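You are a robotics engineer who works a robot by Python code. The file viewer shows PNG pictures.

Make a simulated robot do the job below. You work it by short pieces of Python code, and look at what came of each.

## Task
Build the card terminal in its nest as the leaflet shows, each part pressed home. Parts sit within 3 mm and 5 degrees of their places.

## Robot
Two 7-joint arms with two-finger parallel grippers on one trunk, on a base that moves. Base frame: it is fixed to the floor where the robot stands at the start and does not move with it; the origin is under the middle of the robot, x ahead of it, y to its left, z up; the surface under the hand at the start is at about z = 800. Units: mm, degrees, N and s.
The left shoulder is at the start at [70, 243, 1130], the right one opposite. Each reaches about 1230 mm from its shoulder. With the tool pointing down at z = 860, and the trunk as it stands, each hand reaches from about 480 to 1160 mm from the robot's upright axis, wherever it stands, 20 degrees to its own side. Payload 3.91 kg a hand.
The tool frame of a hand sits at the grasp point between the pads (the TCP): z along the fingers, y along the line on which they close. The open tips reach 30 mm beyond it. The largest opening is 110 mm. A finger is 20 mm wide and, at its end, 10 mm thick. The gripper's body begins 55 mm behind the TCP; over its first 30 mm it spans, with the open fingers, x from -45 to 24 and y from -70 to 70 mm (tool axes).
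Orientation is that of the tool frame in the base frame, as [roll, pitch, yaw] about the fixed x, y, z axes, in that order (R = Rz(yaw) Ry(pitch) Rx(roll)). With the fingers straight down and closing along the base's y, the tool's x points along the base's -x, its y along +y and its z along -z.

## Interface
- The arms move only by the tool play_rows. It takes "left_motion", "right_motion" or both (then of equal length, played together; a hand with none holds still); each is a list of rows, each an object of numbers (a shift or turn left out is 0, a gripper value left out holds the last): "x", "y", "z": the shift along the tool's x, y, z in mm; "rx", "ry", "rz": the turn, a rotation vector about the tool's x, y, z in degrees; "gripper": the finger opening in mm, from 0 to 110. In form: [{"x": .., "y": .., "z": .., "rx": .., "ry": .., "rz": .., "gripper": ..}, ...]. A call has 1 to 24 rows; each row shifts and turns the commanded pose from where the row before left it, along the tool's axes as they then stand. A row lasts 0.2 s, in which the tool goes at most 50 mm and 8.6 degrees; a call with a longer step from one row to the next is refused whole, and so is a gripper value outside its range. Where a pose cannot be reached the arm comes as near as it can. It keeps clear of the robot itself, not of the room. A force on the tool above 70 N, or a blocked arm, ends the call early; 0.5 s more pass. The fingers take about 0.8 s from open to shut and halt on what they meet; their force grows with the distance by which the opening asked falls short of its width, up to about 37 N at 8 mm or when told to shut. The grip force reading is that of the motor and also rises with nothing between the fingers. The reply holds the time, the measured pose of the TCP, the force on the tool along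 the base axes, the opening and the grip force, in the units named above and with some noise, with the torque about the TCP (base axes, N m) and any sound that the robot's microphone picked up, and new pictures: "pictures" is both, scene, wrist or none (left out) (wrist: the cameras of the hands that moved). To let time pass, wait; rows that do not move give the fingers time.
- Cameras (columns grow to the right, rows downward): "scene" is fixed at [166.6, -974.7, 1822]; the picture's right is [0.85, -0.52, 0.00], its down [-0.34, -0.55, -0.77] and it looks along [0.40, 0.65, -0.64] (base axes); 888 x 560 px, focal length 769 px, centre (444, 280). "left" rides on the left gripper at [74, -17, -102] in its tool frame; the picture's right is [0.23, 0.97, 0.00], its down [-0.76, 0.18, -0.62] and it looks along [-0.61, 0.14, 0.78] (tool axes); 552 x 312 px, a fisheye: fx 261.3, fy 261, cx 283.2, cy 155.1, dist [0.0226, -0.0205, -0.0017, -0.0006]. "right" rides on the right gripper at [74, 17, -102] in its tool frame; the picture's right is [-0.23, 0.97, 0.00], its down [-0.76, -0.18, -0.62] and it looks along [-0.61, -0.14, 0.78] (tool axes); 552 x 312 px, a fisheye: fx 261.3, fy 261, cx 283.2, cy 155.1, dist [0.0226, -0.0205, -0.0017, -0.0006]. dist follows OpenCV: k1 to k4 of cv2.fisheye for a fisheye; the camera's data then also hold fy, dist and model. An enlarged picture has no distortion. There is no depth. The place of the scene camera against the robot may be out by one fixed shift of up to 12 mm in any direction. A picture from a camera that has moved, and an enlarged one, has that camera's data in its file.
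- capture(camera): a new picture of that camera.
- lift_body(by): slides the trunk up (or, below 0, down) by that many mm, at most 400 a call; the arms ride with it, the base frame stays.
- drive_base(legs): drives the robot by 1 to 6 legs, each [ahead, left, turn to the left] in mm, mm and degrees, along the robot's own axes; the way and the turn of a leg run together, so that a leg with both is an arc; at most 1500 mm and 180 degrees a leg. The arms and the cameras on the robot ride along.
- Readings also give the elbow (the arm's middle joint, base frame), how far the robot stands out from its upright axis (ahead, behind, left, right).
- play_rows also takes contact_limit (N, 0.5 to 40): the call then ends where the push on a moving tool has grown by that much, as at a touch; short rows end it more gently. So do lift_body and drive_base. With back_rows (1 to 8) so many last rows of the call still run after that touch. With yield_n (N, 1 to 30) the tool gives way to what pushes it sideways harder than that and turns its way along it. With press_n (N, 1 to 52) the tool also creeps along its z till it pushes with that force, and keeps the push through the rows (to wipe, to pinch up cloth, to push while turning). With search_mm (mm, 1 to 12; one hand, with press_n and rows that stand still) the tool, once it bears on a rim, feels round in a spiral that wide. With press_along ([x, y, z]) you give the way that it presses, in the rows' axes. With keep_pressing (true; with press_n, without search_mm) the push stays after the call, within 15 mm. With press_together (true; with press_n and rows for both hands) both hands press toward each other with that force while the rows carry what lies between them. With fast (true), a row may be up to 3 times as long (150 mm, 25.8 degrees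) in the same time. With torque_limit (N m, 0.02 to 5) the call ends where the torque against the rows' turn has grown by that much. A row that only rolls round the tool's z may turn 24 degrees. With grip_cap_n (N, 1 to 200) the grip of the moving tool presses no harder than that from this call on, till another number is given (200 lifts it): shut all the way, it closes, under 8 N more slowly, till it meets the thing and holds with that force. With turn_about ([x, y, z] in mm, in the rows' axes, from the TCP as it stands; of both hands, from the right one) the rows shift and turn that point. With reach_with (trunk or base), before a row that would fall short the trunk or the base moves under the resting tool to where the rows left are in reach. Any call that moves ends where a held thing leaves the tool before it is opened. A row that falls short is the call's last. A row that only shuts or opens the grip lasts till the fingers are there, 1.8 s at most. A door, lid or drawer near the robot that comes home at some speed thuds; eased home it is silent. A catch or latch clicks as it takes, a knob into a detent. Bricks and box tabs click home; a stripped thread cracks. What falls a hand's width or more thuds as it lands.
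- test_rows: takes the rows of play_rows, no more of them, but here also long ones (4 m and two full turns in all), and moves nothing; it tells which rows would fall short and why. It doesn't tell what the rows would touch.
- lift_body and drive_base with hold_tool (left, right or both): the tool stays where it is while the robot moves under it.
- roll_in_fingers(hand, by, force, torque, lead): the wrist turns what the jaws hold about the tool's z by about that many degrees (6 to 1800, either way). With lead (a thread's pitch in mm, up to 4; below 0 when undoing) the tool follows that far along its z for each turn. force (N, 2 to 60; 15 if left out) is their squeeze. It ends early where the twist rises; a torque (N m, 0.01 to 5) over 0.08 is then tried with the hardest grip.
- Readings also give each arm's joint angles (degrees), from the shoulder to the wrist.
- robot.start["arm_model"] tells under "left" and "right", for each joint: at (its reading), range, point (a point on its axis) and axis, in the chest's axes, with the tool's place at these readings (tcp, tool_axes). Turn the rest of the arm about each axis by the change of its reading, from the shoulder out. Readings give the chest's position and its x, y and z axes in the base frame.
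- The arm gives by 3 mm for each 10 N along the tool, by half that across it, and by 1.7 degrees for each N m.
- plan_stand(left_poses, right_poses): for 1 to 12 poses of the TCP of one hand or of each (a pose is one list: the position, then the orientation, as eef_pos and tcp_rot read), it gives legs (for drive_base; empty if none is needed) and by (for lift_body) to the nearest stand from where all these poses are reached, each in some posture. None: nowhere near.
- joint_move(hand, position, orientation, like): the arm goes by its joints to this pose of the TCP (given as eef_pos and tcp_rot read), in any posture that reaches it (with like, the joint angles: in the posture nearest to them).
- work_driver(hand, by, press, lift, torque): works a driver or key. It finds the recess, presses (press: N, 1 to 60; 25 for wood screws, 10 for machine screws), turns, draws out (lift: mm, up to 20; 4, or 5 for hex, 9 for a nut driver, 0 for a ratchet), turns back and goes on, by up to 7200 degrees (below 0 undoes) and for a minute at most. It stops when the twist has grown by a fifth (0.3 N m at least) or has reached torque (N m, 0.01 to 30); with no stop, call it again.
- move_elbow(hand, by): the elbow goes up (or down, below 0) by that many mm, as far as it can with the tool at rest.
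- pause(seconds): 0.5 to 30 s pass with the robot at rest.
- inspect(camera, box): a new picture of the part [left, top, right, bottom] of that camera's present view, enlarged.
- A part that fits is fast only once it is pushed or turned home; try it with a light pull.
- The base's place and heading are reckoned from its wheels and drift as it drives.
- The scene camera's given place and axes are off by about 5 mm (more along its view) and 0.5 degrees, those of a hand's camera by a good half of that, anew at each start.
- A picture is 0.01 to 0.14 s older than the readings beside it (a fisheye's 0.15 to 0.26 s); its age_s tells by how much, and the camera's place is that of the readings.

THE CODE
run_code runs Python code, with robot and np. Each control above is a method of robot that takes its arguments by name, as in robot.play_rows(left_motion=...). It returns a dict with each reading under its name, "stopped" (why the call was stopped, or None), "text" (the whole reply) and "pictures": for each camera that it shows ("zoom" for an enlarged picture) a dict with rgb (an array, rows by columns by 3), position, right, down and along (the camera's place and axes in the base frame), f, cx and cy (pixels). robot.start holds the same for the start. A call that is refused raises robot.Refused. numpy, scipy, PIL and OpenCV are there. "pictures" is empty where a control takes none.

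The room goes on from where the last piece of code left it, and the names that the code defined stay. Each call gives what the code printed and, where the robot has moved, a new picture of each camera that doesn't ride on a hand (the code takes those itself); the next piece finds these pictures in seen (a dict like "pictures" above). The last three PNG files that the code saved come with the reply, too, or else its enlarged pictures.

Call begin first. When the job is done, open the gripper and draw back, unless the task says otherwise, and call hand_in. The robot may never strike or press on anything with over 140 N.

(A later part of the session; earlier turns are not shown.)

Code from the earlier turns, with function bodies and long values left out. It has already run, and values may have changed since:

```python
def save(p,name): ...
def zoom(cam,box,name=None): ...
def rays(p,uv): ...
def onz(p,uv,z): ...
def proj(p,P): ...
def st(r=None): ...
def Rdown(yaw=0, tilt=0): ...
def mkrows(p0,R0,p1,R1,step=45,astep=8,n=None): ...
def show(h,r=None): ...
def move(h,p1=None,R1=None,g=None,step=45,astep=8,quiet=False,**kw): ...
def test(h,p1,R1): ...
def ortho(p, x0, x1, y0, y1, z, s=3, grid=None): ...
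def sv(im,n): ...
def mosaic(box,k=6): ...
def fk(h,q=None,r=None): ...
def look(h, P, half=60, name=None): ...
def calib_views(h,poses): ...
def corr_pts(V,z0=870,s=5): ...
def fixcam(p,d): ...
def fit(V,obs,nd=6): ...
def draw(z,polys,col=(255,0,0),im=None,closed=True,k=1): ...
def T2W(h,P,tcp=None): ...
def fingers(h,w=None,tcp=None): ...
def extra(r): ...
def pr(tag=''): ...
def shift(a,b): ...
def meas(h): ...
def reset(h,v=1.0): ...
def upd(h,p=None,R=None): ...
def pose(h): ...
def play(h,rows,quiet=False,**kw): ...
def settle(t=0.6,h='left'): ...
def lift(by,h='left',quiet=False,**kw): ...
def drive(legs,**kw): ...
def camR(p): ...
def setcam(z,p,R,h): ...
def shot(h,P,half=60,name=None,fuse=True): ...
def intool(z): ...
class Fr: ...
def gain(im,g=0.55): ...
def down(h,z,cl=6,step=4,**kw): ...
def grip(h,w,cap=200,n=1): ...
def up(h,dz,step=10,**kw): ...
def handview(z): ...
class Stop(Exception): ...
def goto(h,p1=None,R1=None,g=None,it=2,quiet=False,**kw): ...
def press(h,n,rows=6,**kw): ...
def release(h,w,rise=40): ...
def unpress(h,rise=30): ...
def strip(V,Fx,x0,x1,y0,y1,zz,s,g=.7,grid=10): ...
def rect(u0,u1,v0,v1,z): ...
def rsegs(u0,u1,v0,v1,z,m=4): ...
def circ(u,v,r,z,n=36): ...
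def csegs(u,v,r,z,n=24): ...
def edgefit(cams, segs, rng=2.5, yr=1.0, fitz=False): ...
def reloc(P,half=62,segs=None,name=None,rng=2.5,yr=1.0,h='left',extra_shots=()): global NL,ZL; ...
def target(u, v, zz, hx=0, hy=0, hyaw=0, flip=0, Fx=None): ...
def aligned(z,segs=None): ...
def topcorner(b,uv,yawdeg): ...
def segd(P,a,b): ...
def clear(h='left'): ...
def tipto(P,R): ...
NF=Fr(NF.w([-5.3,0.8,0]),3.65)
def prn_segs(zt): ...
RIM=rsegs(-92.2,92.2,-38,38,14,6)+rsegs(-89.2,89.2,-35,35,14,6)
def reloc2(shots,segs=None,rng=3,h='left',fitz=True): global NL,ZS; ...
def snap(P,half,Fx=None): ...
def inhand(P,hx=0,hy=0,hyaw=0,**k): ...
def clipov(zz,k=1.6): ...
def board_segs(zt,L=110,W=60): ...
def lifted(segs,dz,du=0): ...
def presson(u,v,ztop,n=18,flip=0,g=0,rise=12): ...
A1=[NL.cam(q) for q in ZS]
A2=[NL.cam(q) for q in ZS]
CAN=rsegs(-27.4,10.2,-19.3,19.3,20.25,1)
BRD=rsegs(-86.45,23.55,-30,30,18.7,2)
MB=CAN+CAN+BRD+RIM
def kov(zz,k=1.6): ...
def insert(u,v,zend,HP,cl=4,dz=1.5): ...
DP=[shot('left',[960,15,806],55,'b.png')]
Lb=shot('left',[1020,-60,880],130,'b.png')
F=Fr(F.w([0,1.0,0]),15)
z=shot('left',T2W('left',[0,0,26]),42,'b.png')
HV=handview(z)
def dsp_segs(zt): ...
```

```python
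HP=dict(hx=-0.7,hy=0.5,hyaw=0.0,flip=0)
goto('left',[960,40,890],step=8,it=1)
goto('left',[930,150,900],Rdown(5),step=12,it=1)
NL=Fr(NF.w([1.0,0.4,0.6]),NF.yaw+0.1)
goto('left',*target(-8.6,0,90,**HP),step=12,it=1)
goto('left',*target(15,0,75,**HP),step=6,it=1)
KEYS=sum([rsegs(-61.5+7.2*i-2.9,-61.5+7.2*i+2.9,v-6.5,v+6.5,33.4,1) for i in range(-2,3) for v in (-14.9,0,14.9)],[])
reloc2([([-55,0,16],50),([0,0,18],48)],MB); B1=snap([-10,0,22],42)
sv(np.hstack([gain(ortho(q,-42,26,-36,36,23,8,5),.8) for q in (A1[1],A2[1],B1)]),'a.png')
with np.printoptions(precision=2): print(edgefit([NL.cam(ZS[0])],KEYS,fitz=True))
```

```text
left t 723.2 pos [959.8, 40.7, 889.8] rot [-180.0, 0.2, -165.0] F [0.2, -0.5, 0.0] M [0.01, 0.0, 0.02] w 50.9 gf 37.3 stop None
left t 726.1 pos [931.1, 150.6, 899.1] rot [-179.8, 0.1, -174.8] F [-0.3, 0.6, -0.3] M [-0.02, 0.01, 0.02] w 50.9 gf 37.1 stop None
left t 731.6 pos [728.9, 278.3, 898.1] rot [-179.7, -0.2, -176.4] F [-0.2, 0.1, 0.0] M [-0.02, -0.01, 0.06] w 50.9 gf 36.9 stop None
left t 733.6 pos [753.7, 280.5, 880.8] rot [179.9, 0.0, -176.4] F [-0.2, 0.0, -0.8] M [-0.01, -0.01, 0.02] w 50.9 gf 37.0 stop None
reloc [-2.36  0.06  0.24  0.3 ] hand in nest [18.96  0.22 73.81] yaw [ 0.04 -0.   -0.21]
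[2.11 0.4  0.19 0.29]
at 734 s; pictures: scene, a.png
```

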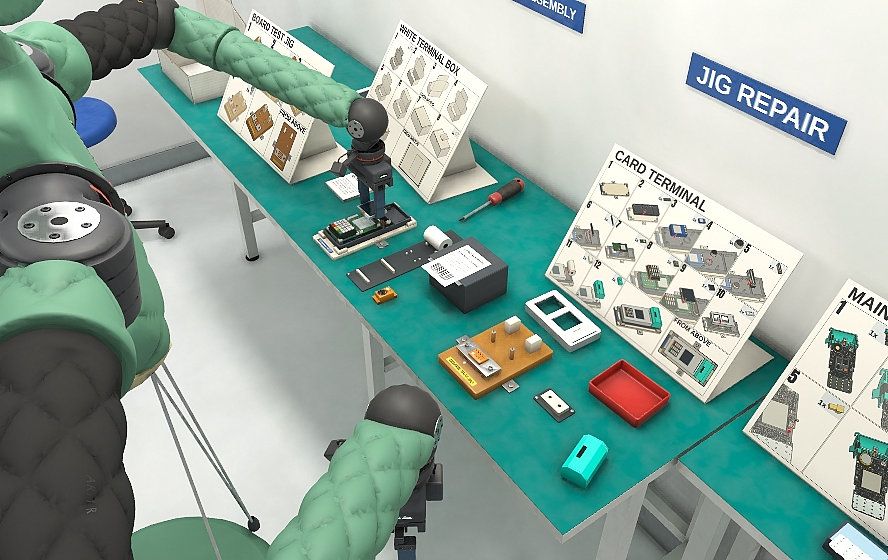

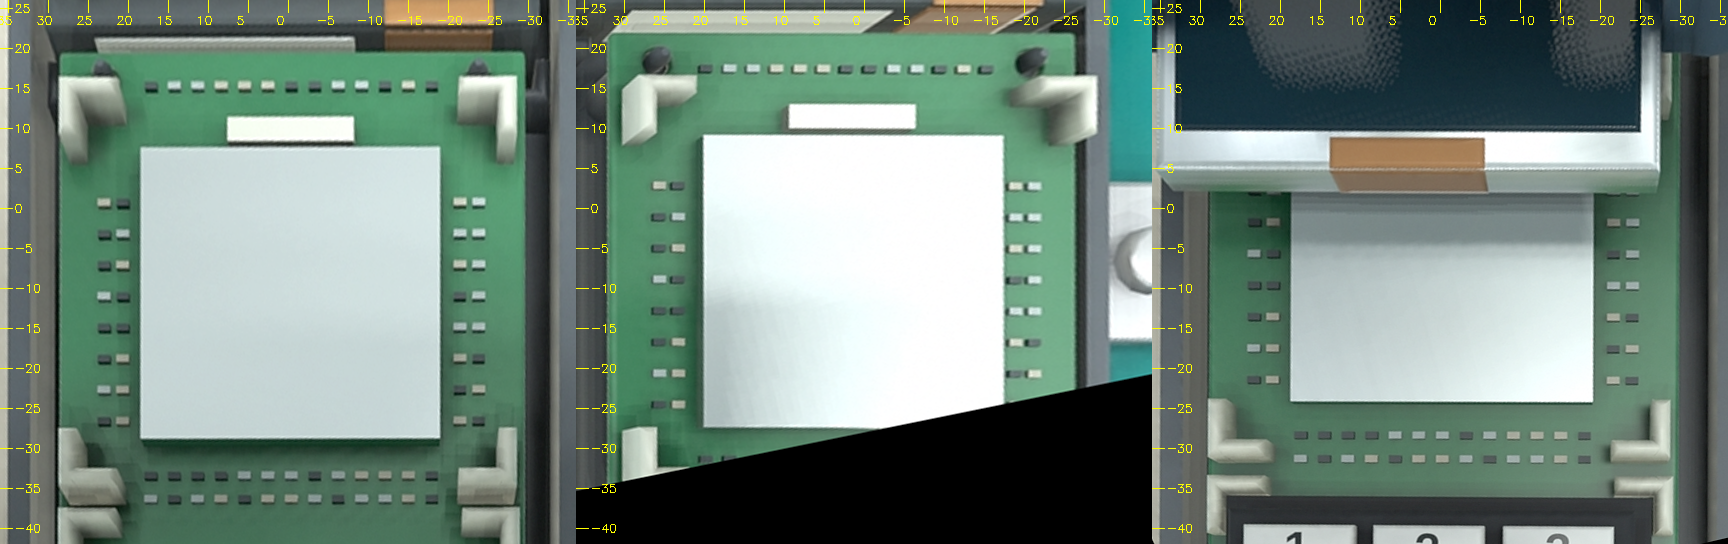

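```python
NF=Fr(NF.w([1.2,0.3,0]),NF.yaw+0.1)
MK=KEYS+CAN+CAN+CAN+BRD+RIM
reloc2([([-55,0,16],50),([0,0,18],48)],MK,rng=2)
with np.printoptions(precision=2): print('keys',edgefit([NL.cam(ZS[0])],KEYS,rng=1.5,fitz=True),'can',edgefit([NL.cam(q) for q in ZS],CAN,rng=1.5))
goto('left',*target(-8.7,0,72,**HP),step=5,it=1)
goto('left',*target(-8.7,0,59,**HP),step=3,it=1)
reloc2([([-60,0,20],48),([-15,0,18],45)],MK,rng=2)
zz=snap([-28,0,22],36)
def dov(zz,k=1.7):
    im=draw(zz,[rect(-86.45,23.55,-30,30,18.7),rect(-8.7-23.5,-8.7+23.5,-26.7,26.7,23),rect(-61.5+14.4-2.9,-61.5+14.4+2.9,-6.5,6.5,33.4)],k=k)
    return draw(zz,[inhand(rect(-23.2,23.2,-26.35,26.35,-1),**HP)],(0,255,0),im,k=k)
sv(gain(dov(zz),.8),'a.png')
look('scene',NF.w([-10,0,24]),32,'b.png');
```

```text
reloc [-0.16 -0.55 -0.01  1.41] hand in nest [15.55  0.57 72.7 ] yaw [ 0.04 -0.   -0.06]
keys [ 0.15  0.42 -0.13 -0.78] can [-0.07  0.19 -0.12]
left t 735.4 pos [728.7, 278.4, 881.3] rot [179.9, 0.0, -176.4] F [-0.3, -0.2, -0.7] M [0.06, 0.03, 0.0] w 50.9 gf 37.2 stop None
left t 737.4 pos [729.5, 278.0, 868.4] rot [179.9, 0.0, -176.4] F [-0.6, 0.2, 0.3] M [-0.03, 0.0, 0.02] w 50.9 gf 37.1 stop None
reloc [ 0.14  0.25 -0.27  0.45] hand in nest [-8.31 -1.31 59.99] yaw [ 0.01 -0.    0.24]
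at 737 s; pictures: scene, a.png, b.png
```

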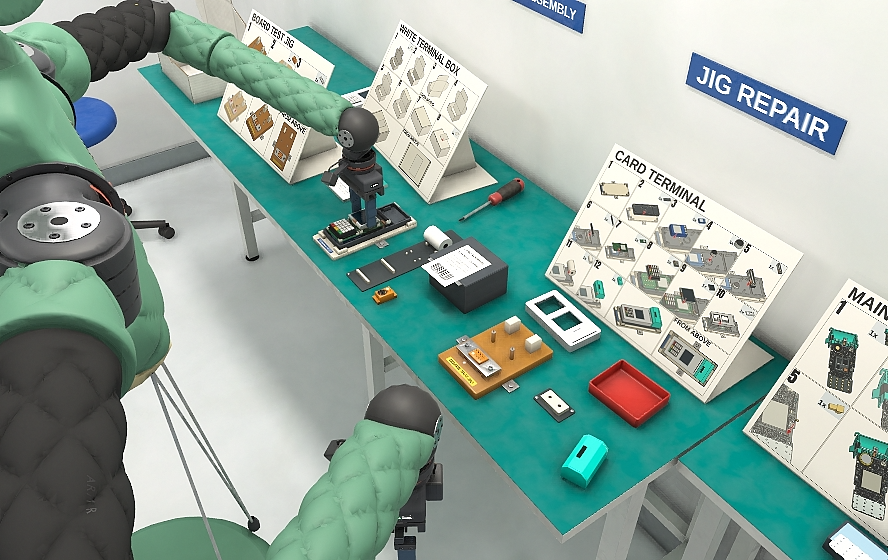

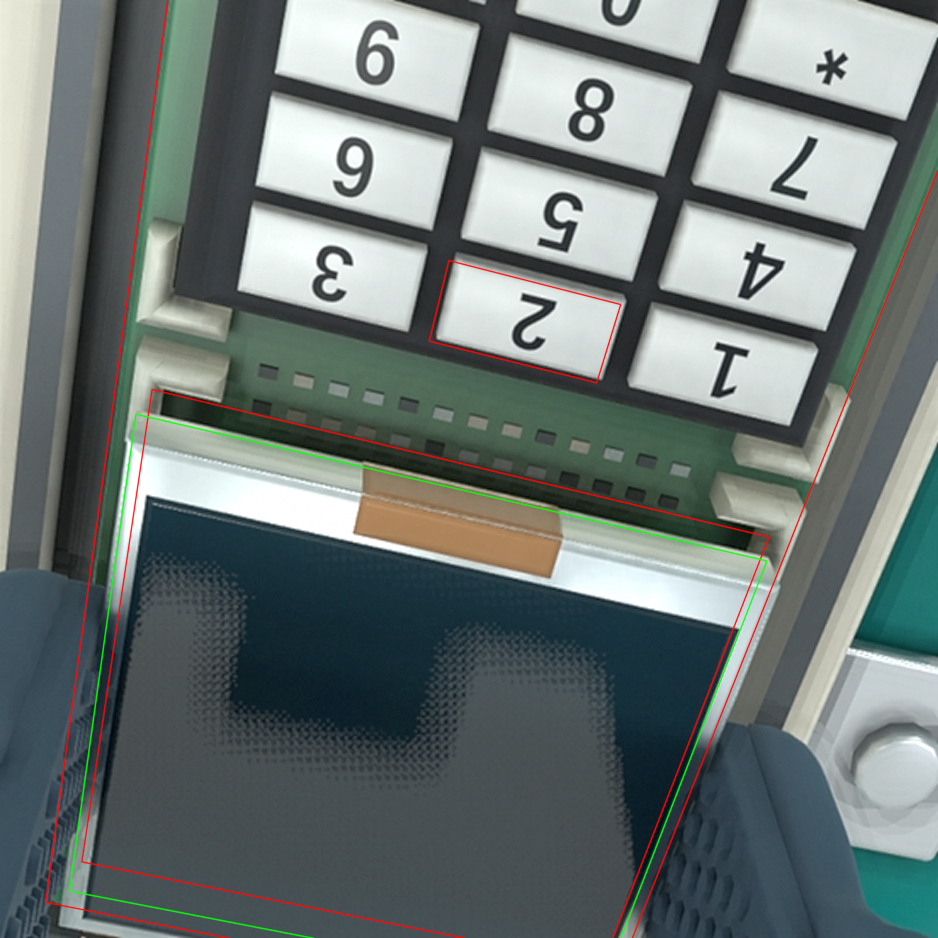

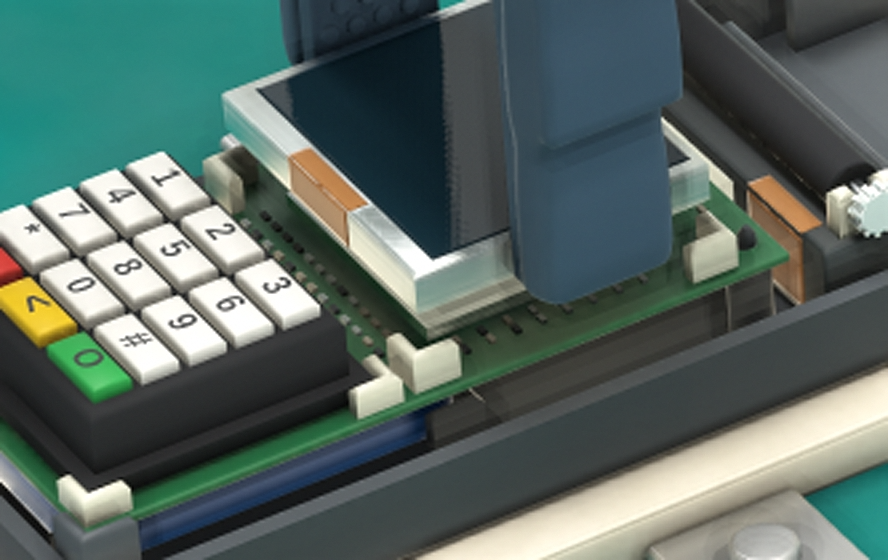

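```python
insert(-8.7,0.1,48,HP,dz=2)
press('left',6,rows=7)
reloc2([([-60,0,20],48),([-15,0,18],45)],MK,rng=2)
zz=snap([-28,0,22],36); sv(gain(dov(zz,1.4),.8),'a.png')
look('scene',NF.w([-10,0,24]),32,'b.png');
```

```text
> heard: snap
   > stopped in row 9 (left hand): the force on the tool changed by as much as was asked; the commanded pose now lies on the row's line, as far along as the tool got
left t 740.8 pos [730.6, 278.0, 859.8] rot [179.8, 0.0, -176.4] F [-0.8, 0.4, 0.7] M [0.01, 0.01, -0.01] w 50.9 gf 37.4 stop stopped in row 9 (left hand): the force on the tool changed by as much as was asked; the commanded pose now lies on the row's line, as far along as the tool got
left t 740.8 pos [730.6, 278.0, 859.8] rot [179.8, 0.0, -176.4] F [-0.8, 0.4, 0.7] M [0.01, 0.01, -0.01] w 50.9 gf 37.4 stop stopped in row 9 (left hand): the force on the tool changed by as much as was asked; the commanded pose now lies on the row's line, as far along as the tool got
nest [-7.8 -1.  51.4]
left t 742.4 pos [730.5, 277.8, 859.7] rot [179.8, 0.0, -176.4] F [-2.5, 1.1, 5.7] M [0.03, 0.06, -0.02] w 50.9 gf 36.9 stop None
   nest [-7.7 -1.  51.7]
reloc [-0.06  0.84  0.08  0.14] hand in nest [-7.69 -1.78 51.56] yaw [ 0.2  -0.   -0.23]
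at 742 s; pictures: scene, a.png, b.png
```

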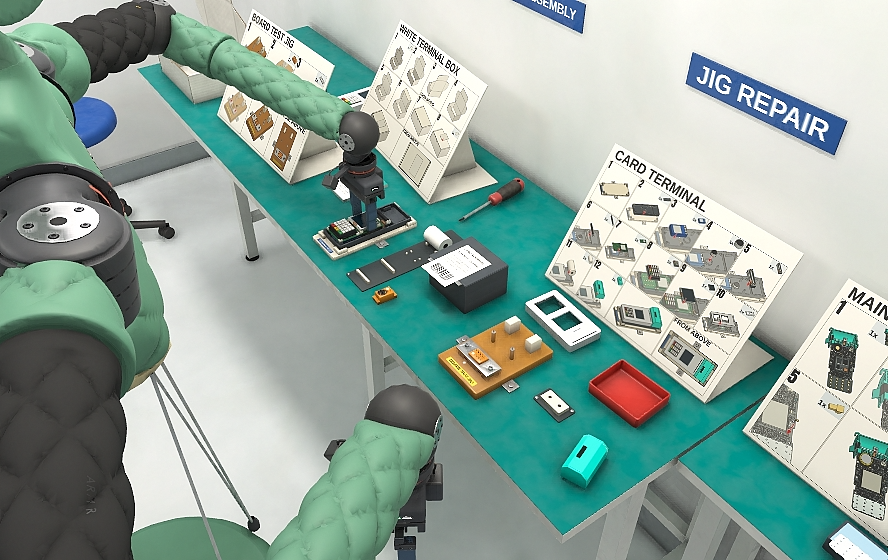

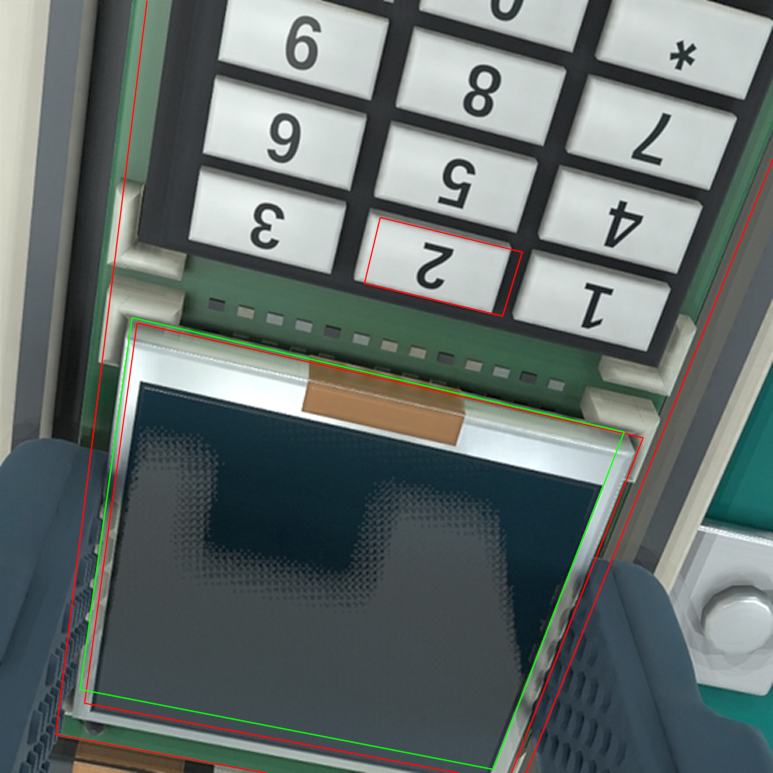

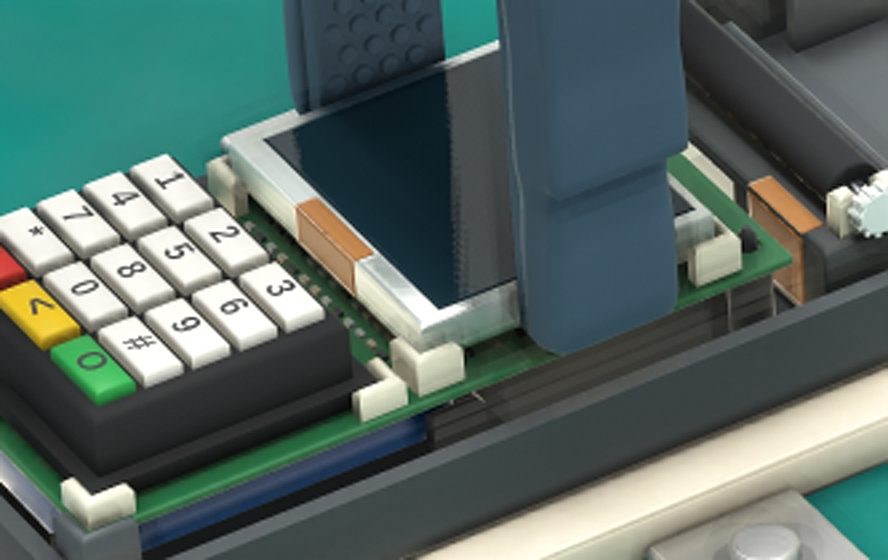

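```python
press('left',13,rows=7)
release('left',60,35)
goto('left',NF.w([5,0,110]),Rdown(3.7),g=110,it=1)
z=shot('left',NF.w([0,0,20]),105); sv(gain(ortho(NF.cam(z),-110,105,-50,50,22,5,10),.85),'c.png')
goto('left',[800,100,980],Rdown(-40),it=1)
test('left',[935,-175,950],Rdown(-87))
goto('left',[890,-170,980],Rdown(-87),it=1); clear()
TS=[shot('left',[935,-180,815],110,'b.png')]
sv(ortho(TS[0],840,1030,-290,-70,818,4.5,10),'a.png')
```

```text
left t 744.0 pos [730.4, 277.7, 859.7] rot [179.8, 0.0, -176.4] F [0.0, 1.3, 12.2] M [0.0, 0.04, 0.0] w 50.9 gf 36.8 stop None
   nest [-7.9 -1.1 51.7]
  ease [0.9, -0.6, 4.8] [730.7, 278.2, 859.7]
  ease [-0.3, 0.4, 2.9] [730.7, 278.1, 859.7]
  ease [1.4, -0.4, 1.3] [730.1, 278.3, 859.8]
left t 747.3 pos [730.5, 278.3, 859.7] rot [179.8, 0.0, -176.4] F [-0.3, 0.2, -0.2] M [0.03, 0.0, 0.01] w 59.7 gf 0.1 stop None
left t 749.5 pos [730.9, 279.6, 894.0] rot [179.8, 0.0, -176.4] F [0.1, -0.2, 0.4] M [-0.04, 0.01, 0.0] w 59.7 gf 0.2 stop None
left t 750.8 pos [742.3, 280.2, 916.7] rot [-179.6, 0.0, -176.4] F [-0.1, 0.2, 0.6] M [0.0, 0.02, -0.01] w 109.9 gf 0.1 stop None
left t 753.0 pos [802.1, 100.3, 980.4] rot [-179.8, 0.2, 140.0] F [-0.4, 0.5, -0.4] M [0.0, -0.02, -0.01] w 109.9 gf 0.1 stop None
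every row is in reach
left t 755.5 pos [888.3, -172.4, 979.3] rot [-180.0, -0.1, 93.2] F [0.5, -0.2, 0.4] M [0.0, -0.01, -0.04] w 109.9 gf 0.1 stop None
elbow [ 681.5  290.8 1224.6] q [81.1, 9.1, -92.0, 78.9, 81.7, -84.6, -16.1] axis distances (upper,fore,hand,cam) {'BJ': (342, 342, 735, 661), 'WT': (414, 381, 487, 439), 'CT': (576, 269, 180, 243)}
at 756 s; pictures: scene, c.png, b.png, a.png
```

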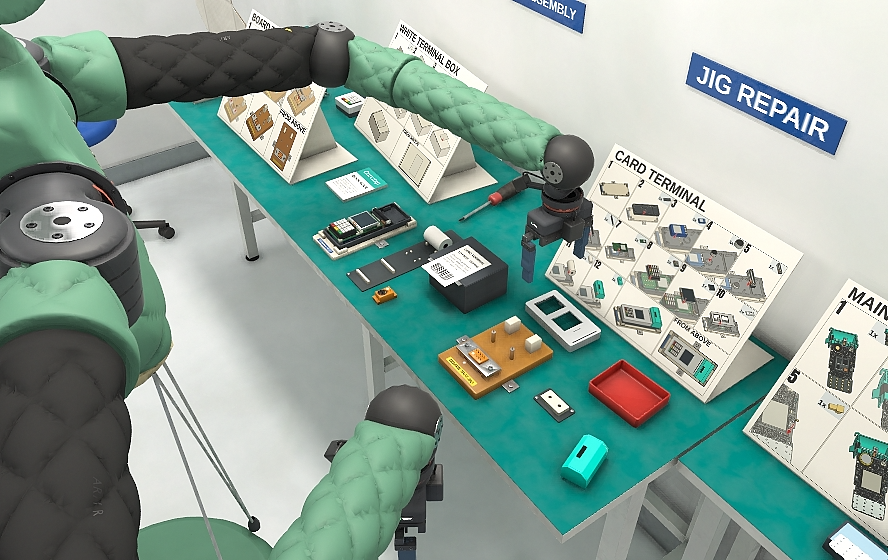

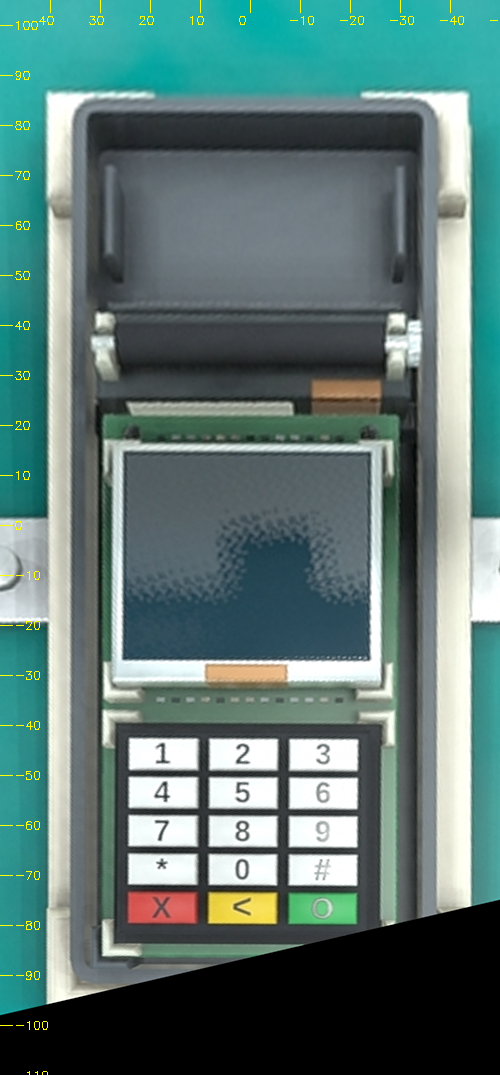

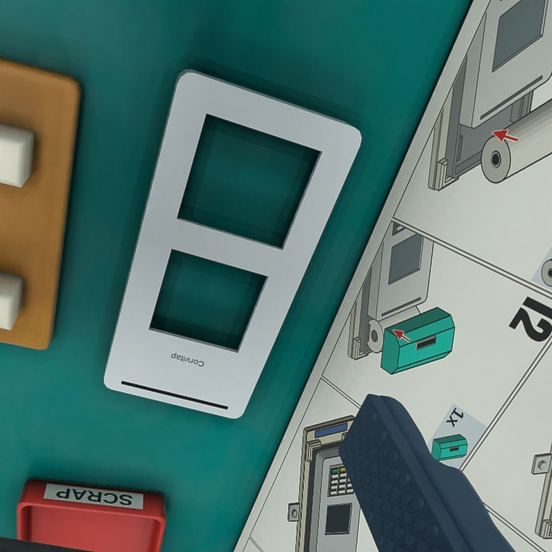

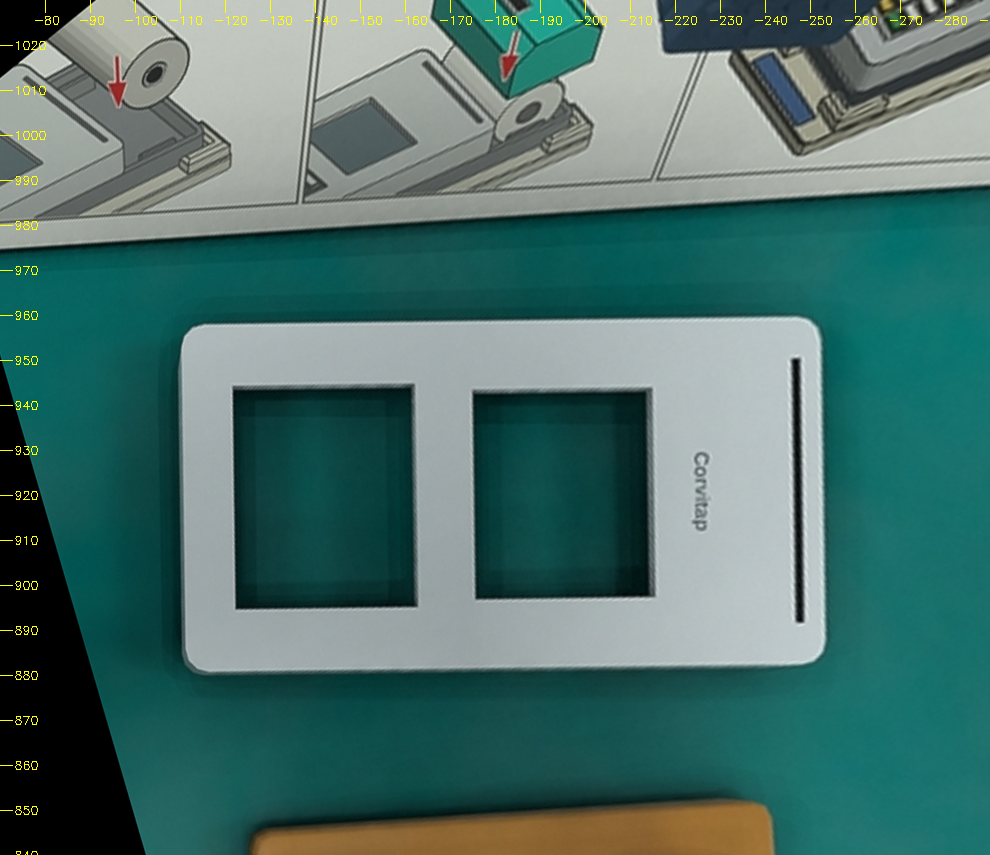

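```python
F=Fr([920.3,-181.5,800],-89.2)
look('scene',F.w([0,0,10]),50,'c.png');
goto('left',F.w([0,0,110]),Rdown(F.yaw),g=90,it=1); clear()
goto('left',F.w([0,0,72]),Rdown(F.yaw),step=6,contact_limit=5); clear()
TS.append(shot('left',F.w([-10,0,15]),75,'b.png'))
sv(strip(TS,F,-80,80,-50,50,20,6,.9,10),'a.png')
```

```text
left t 756.9 pos [923.0, -179.9, 908.8] rot [180.0, 0.1, 90.9] F [0.0, 0.5, -0.1] M [0.0, 0.02, 0.01] w 90.0 gf 0.1 stop None
elbow [ 677.7  258.6 1190.6] q [78.2, 5.6, -94.0, 69.6, 80.5, -80.7, -23.5] axis distances (upper,fore,hand,cam) {'BJ': (356, 356, 746, 672), 'WT': (402, 366, 485, 422), 'CT': (548, 206, 117, 177)}
left t 760.6 pos [921.3, -181.9, 872.7] rot [180.0, 0.1, 90.9] F [-0.7, -0.2, 0.1] M [0.05, -0.04, 0.0] w 90.0 gf 0.1 stop None
elbow [ 675.3  251.5 1174.5] q [76.1, 4.8, -95.1, 67.6, 79.2, -78.5, -24.2] axis distances (upper,fore,hand,cam) {'BJ': (358, 358, 748, 675), 'WT': (397, 361, 486, 421), 'CT': (539, 190, 102, 162)}
at 761 s; pictures: scene, c.png, b.png, a.png
```

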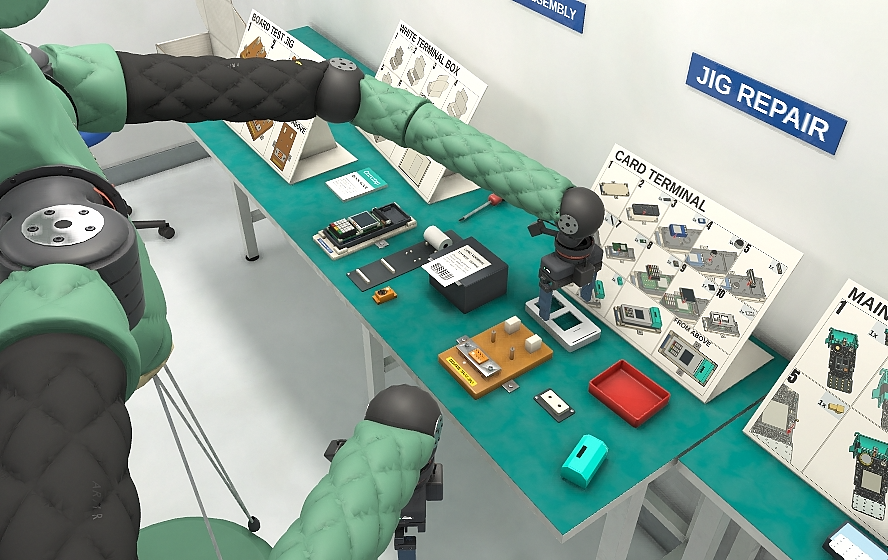

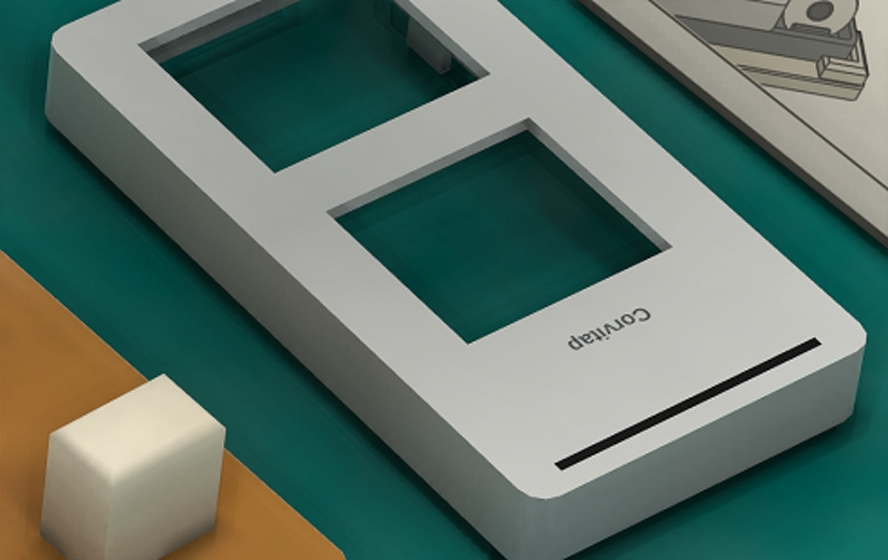

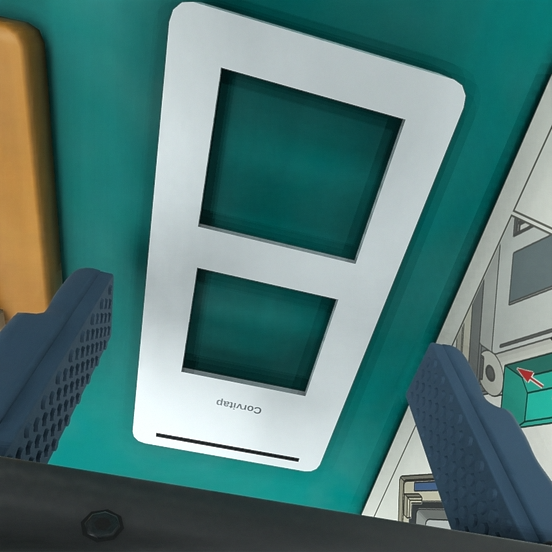

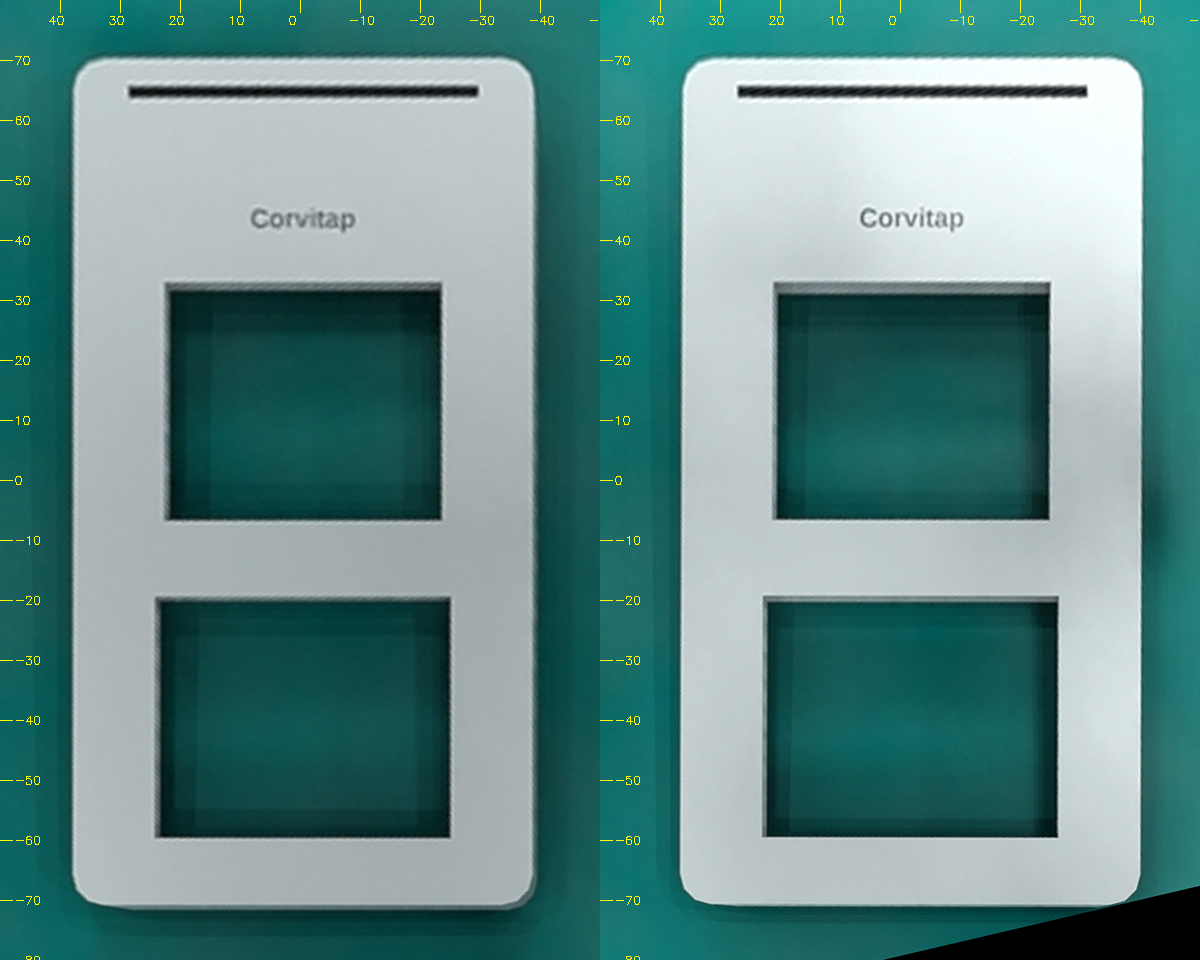

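```python
F=Fr(F.w([-0.6,-1.6,0]),F.yaw)
goto('left',F.w([0,0,58]),Rdown(F.yaw),step=5,it=1)
goto('left',F.w([0,0,36.5]),Rdown(F.yaw),step=3,contact_limit=4,it=1)
grip('left',0)
goto('left',pose('left')[0]+[-3,0,25],step=4,it=1)
z=shot('left',T2W('left',[12,0,16]),75,'b.png')
HV=handview(z)
def top_segs(zt): return rsegs(-70.3,70.3,-38,38,zt,6)+rsegs(-59,-19.2,-24.5,24.5,zt,1)+rsegs(-6.3,33.1,-22.9,22.9,zt,1)
with np.printoptions(precision=2): print(edgefit([HV],top_segs(14.3),fitz=True))
sv(gain(ortho(HV,-80,80,-45,45,14.3,6,10),1),'a.png')
look('scene',T2W('left',[0,0,26]),60,'c.png');
```

```text
left t 762.7 pos [920.3, -180.6, 859.1] rot [180.0, 0.1, 90.9] F [-0.7, -0.3, -0.1] M [0.01, 0.0, 0.02] w 90.0 gf 0.1 stop None
left t 765.2 pos [919.4, -180.3, 837.9] rot [180.0, 0.1, 90.9] F [-0.2, -0.5, -0.3] M [0.02, 0.01, -0.01] w 90.0 gf 0.0 stop None
left t 766.7 pos [919.8, -180.4, 838.0] rot [-179.7, 0.1, 90.9] F [-0.6, 0.1, 1.6] M [-0.06, 0.08, -0.02] w 74.4 gf 37.3 stop None
left t 769.1 pos [917.0, -181.8, 862.8] rot [-179.8, 0.0, 90.9] F [1.0, 1.2, -0.2] M [-0.02, 0.01, -0.01] w 74.4 gf 37.0 stop None
[ 0.42 -0.05 -0.12 -0.24]
at 769 s; pictures: scene, b.png, a.png, c.png
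```

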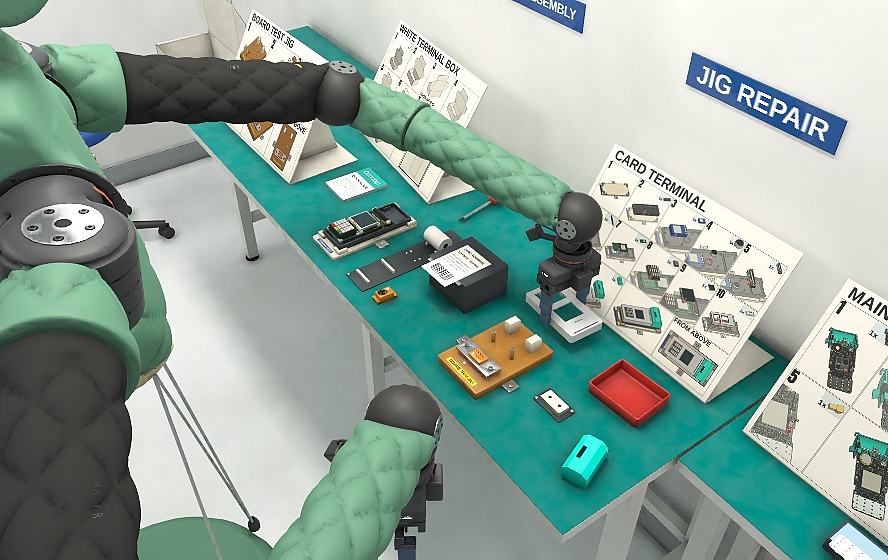

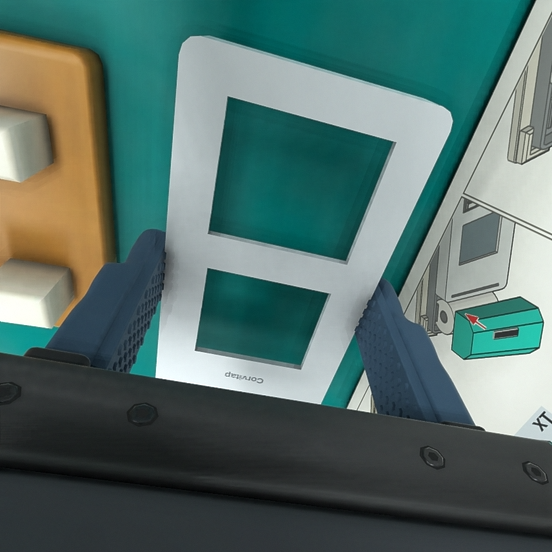

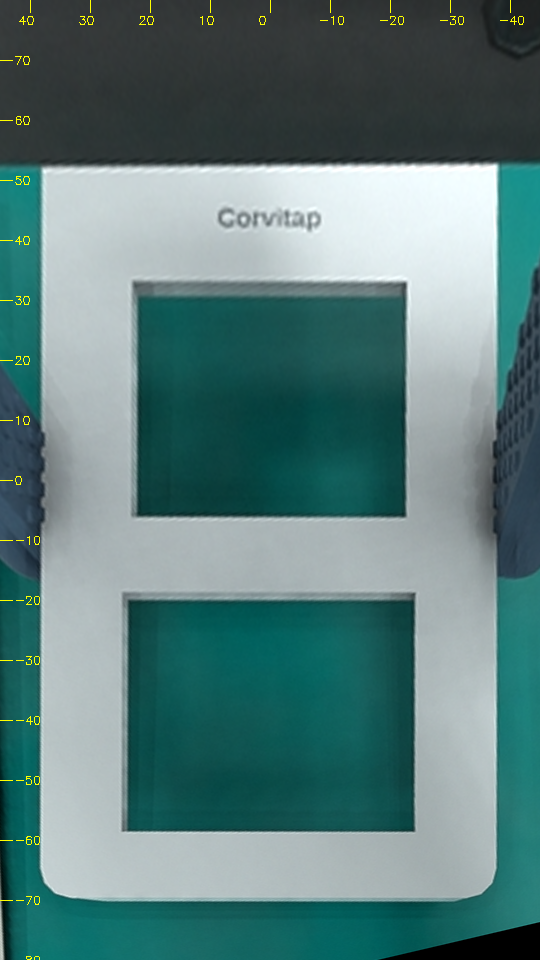

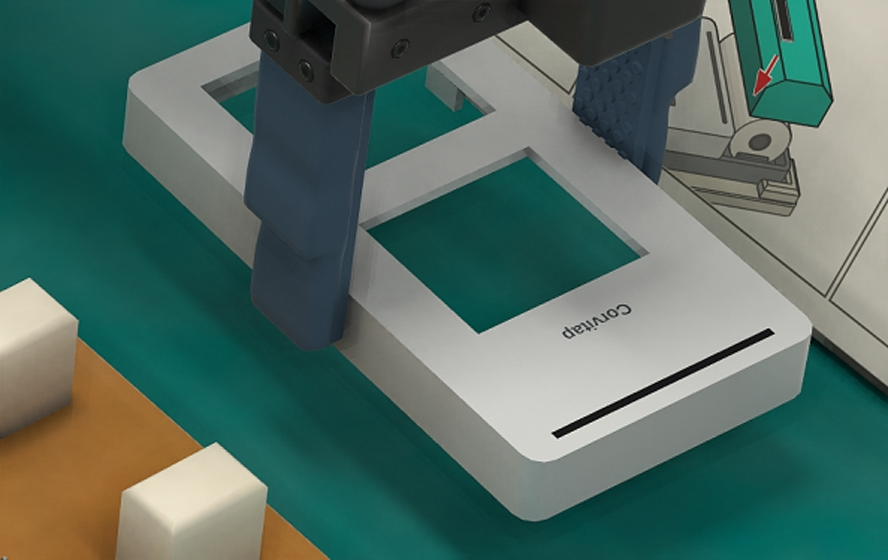

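```python
HP=dict(hx=0.4,hy=-0.05,hyaw=-0.12,flip=0)
goto('left',[915,-181,940],step=10,it=1)
goto('left',[900,120,940],step=12,it=1)
goto('left',[790,220,925],Rdown(-45),step=12,astep=5,it=1)
NL=Fr(NF.w([0,0,0.5]),NF.yaw)
goto('left',*target(-22,0,105,**HP),step=10,astep=5,it=1)
goto('left',*target(-22,0,78,**HP),step=5)
reloc2([([-70,0,20],52)],KEYS+RIM,rng=2)
zz=NL.cam(ZS[0])
def tov(zz,k=1.7):
    im=draw(zz,[rect(-92.2,92.2,-38,38,14),rect(-61.5-14.4-2.9,-61.5-14.4+2.9,-6.5,6.5,33.4)],k=k)
    return draw(zz,[inhand(rect(-70.3,70.3,-38,38,14.1),**HP),inhand(rect(-59,-19.2,-24.5,24.5,14.1),**HP)],(0,255,0),im,k=k)
sv(gain(tov(zz),.9),'a.png')
look('scene',NF.w([-20,0,30]),55,'b.png');
```

```text
left t 771.5 pos [916.7, -179.1, 940.3] rot [-179.8, 0.0, 90.9] F [0.1, 0.9, 0.1] M [0.0, -0.02, -0.02] w 74.4 gf 37.3 stop None
left t 778.0 pos [901.2, 120.2, 940.3] rot [-179.8, 0.0, 90.9] F [0.0, 0.1, -0.6] M [-0.03, 0.04, 0.01] w 74.4 gf 37.3 stop None
left t 782.2 pos [789.1, 221.4, 925.9] rot [179.8, -0.1, 135.2] F [0.5, -0.3, 0.0] M [-0.02, 0.0, -0.02] w 74.4 gf 36.5 stop None
left t 785.2 pos [715.4, 277.9, 911.8] rot [179.7, -0.1, -176.2] F [0.5, -0.5, 0.2] M [0.01, -0.02, 0.02] w 74.4 gf 37.0 stop None
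left t 788.4 pos [713.8, 279.0, 886.1] rot [179.9, 0.2, -176.3] F [0.0, 0.0, -0.2] M [0.03, 0.02, 0.01] w 74.4 gf 36.9 stop None
reloc [-1.21  0.16 -0.42  0.1 ] hand in nest [-21.8    0.07  78.5 ] yaw [ 0.04 -0.06  0.49]
at 788 s; pictures: scene, a.png, b.png
```

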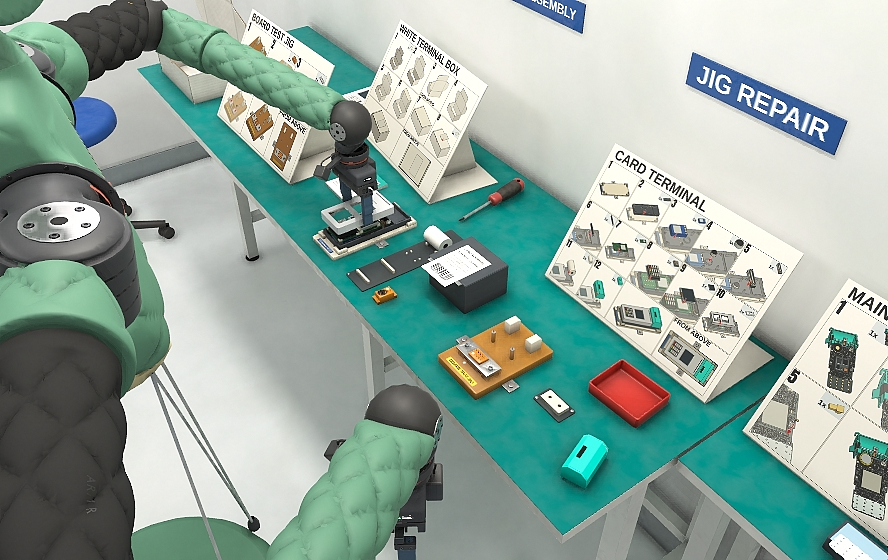

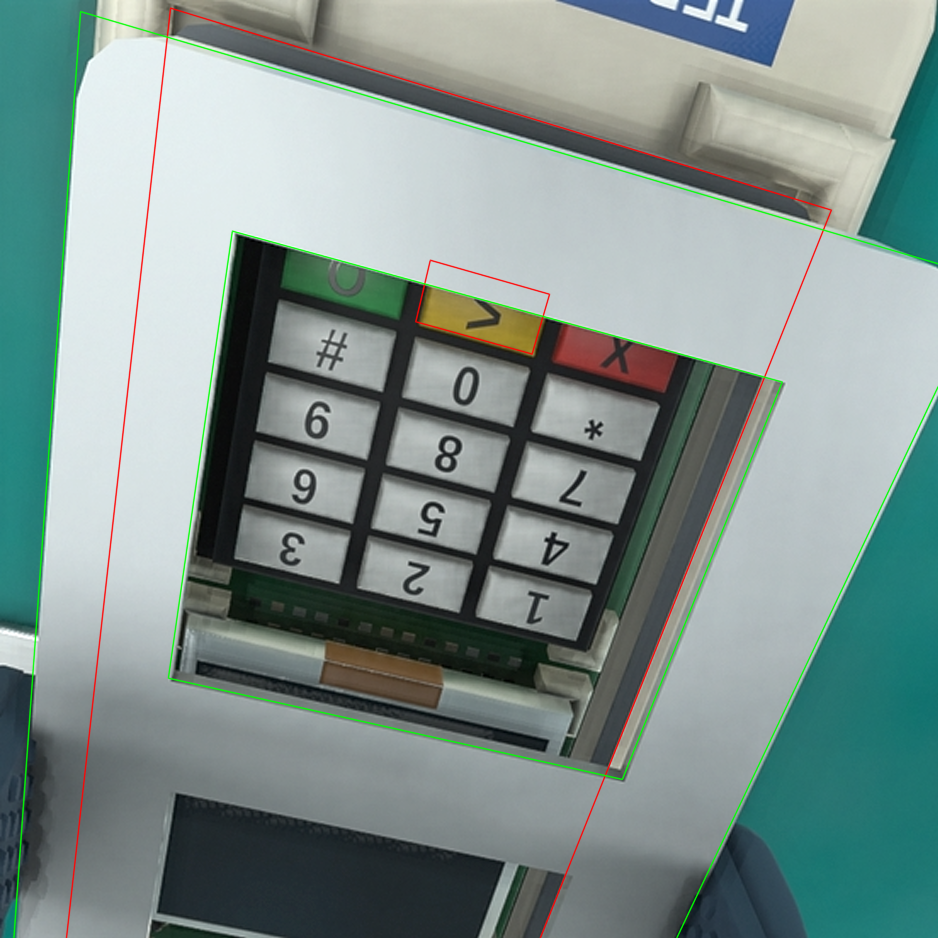

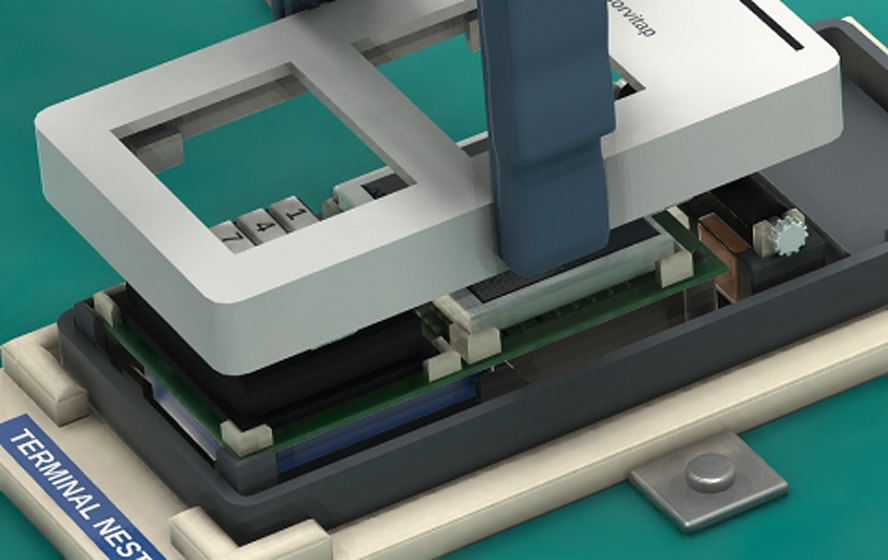

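```python
def reloc3(shots,segs,dyaw=-0.15):
    global NL
    reloc2(shots,segs,rng=1.5)
    c=NL.w([-65,0,0]); NL=Fr([0,0,0],NF.yaw+dyaw); NL.o=c-NL.R.apply([-65,0,0])
    with np.printoptions(precision=2): print('  with fixed yaw: hand',NL.l(pose('left')[0]))
reloc3([([-70,0,20],52)],KEYS+RIM)
goto('left',*target(-22,0,63,**HP),step=3,contact_limit=4,it=1)
reloc3([([-70,0,20],48)],KEYS+RIM)
zz=NL.cam(ZS[0]); sv(gain(tov(zz,1.5),.9),'a.png')
look('scene',NF.w([-20,0,25]),52,'b.png');
```

```text
reloc [-1.21  0.17 -0.41  0.09] hand in nest [-21.8    0.06  78.52] yaw [ 0.04 -0.06  0.48]
  with fixed yaw: hand [-21.8   -0.14  78.52]
left t 790.5 pos [716.1, 277.6, 870.2] rot [-179.7, -0.2, -176.3] F [0.0, -1.0, 0.1] M [-0.01, -0.01, 0.01] w 74.4 gf 37.2 stop None
reloc [-1.34  1.16 -0.41 -0.11] hand in nest [-22.17  -0.77  63.2 ] yaw [-0.03  0.01  0.38]
  with fixed yaw: hand [-22.17  -0.96  63.2 ]
at 791 s; pictures: scene, a.png, b.png
```

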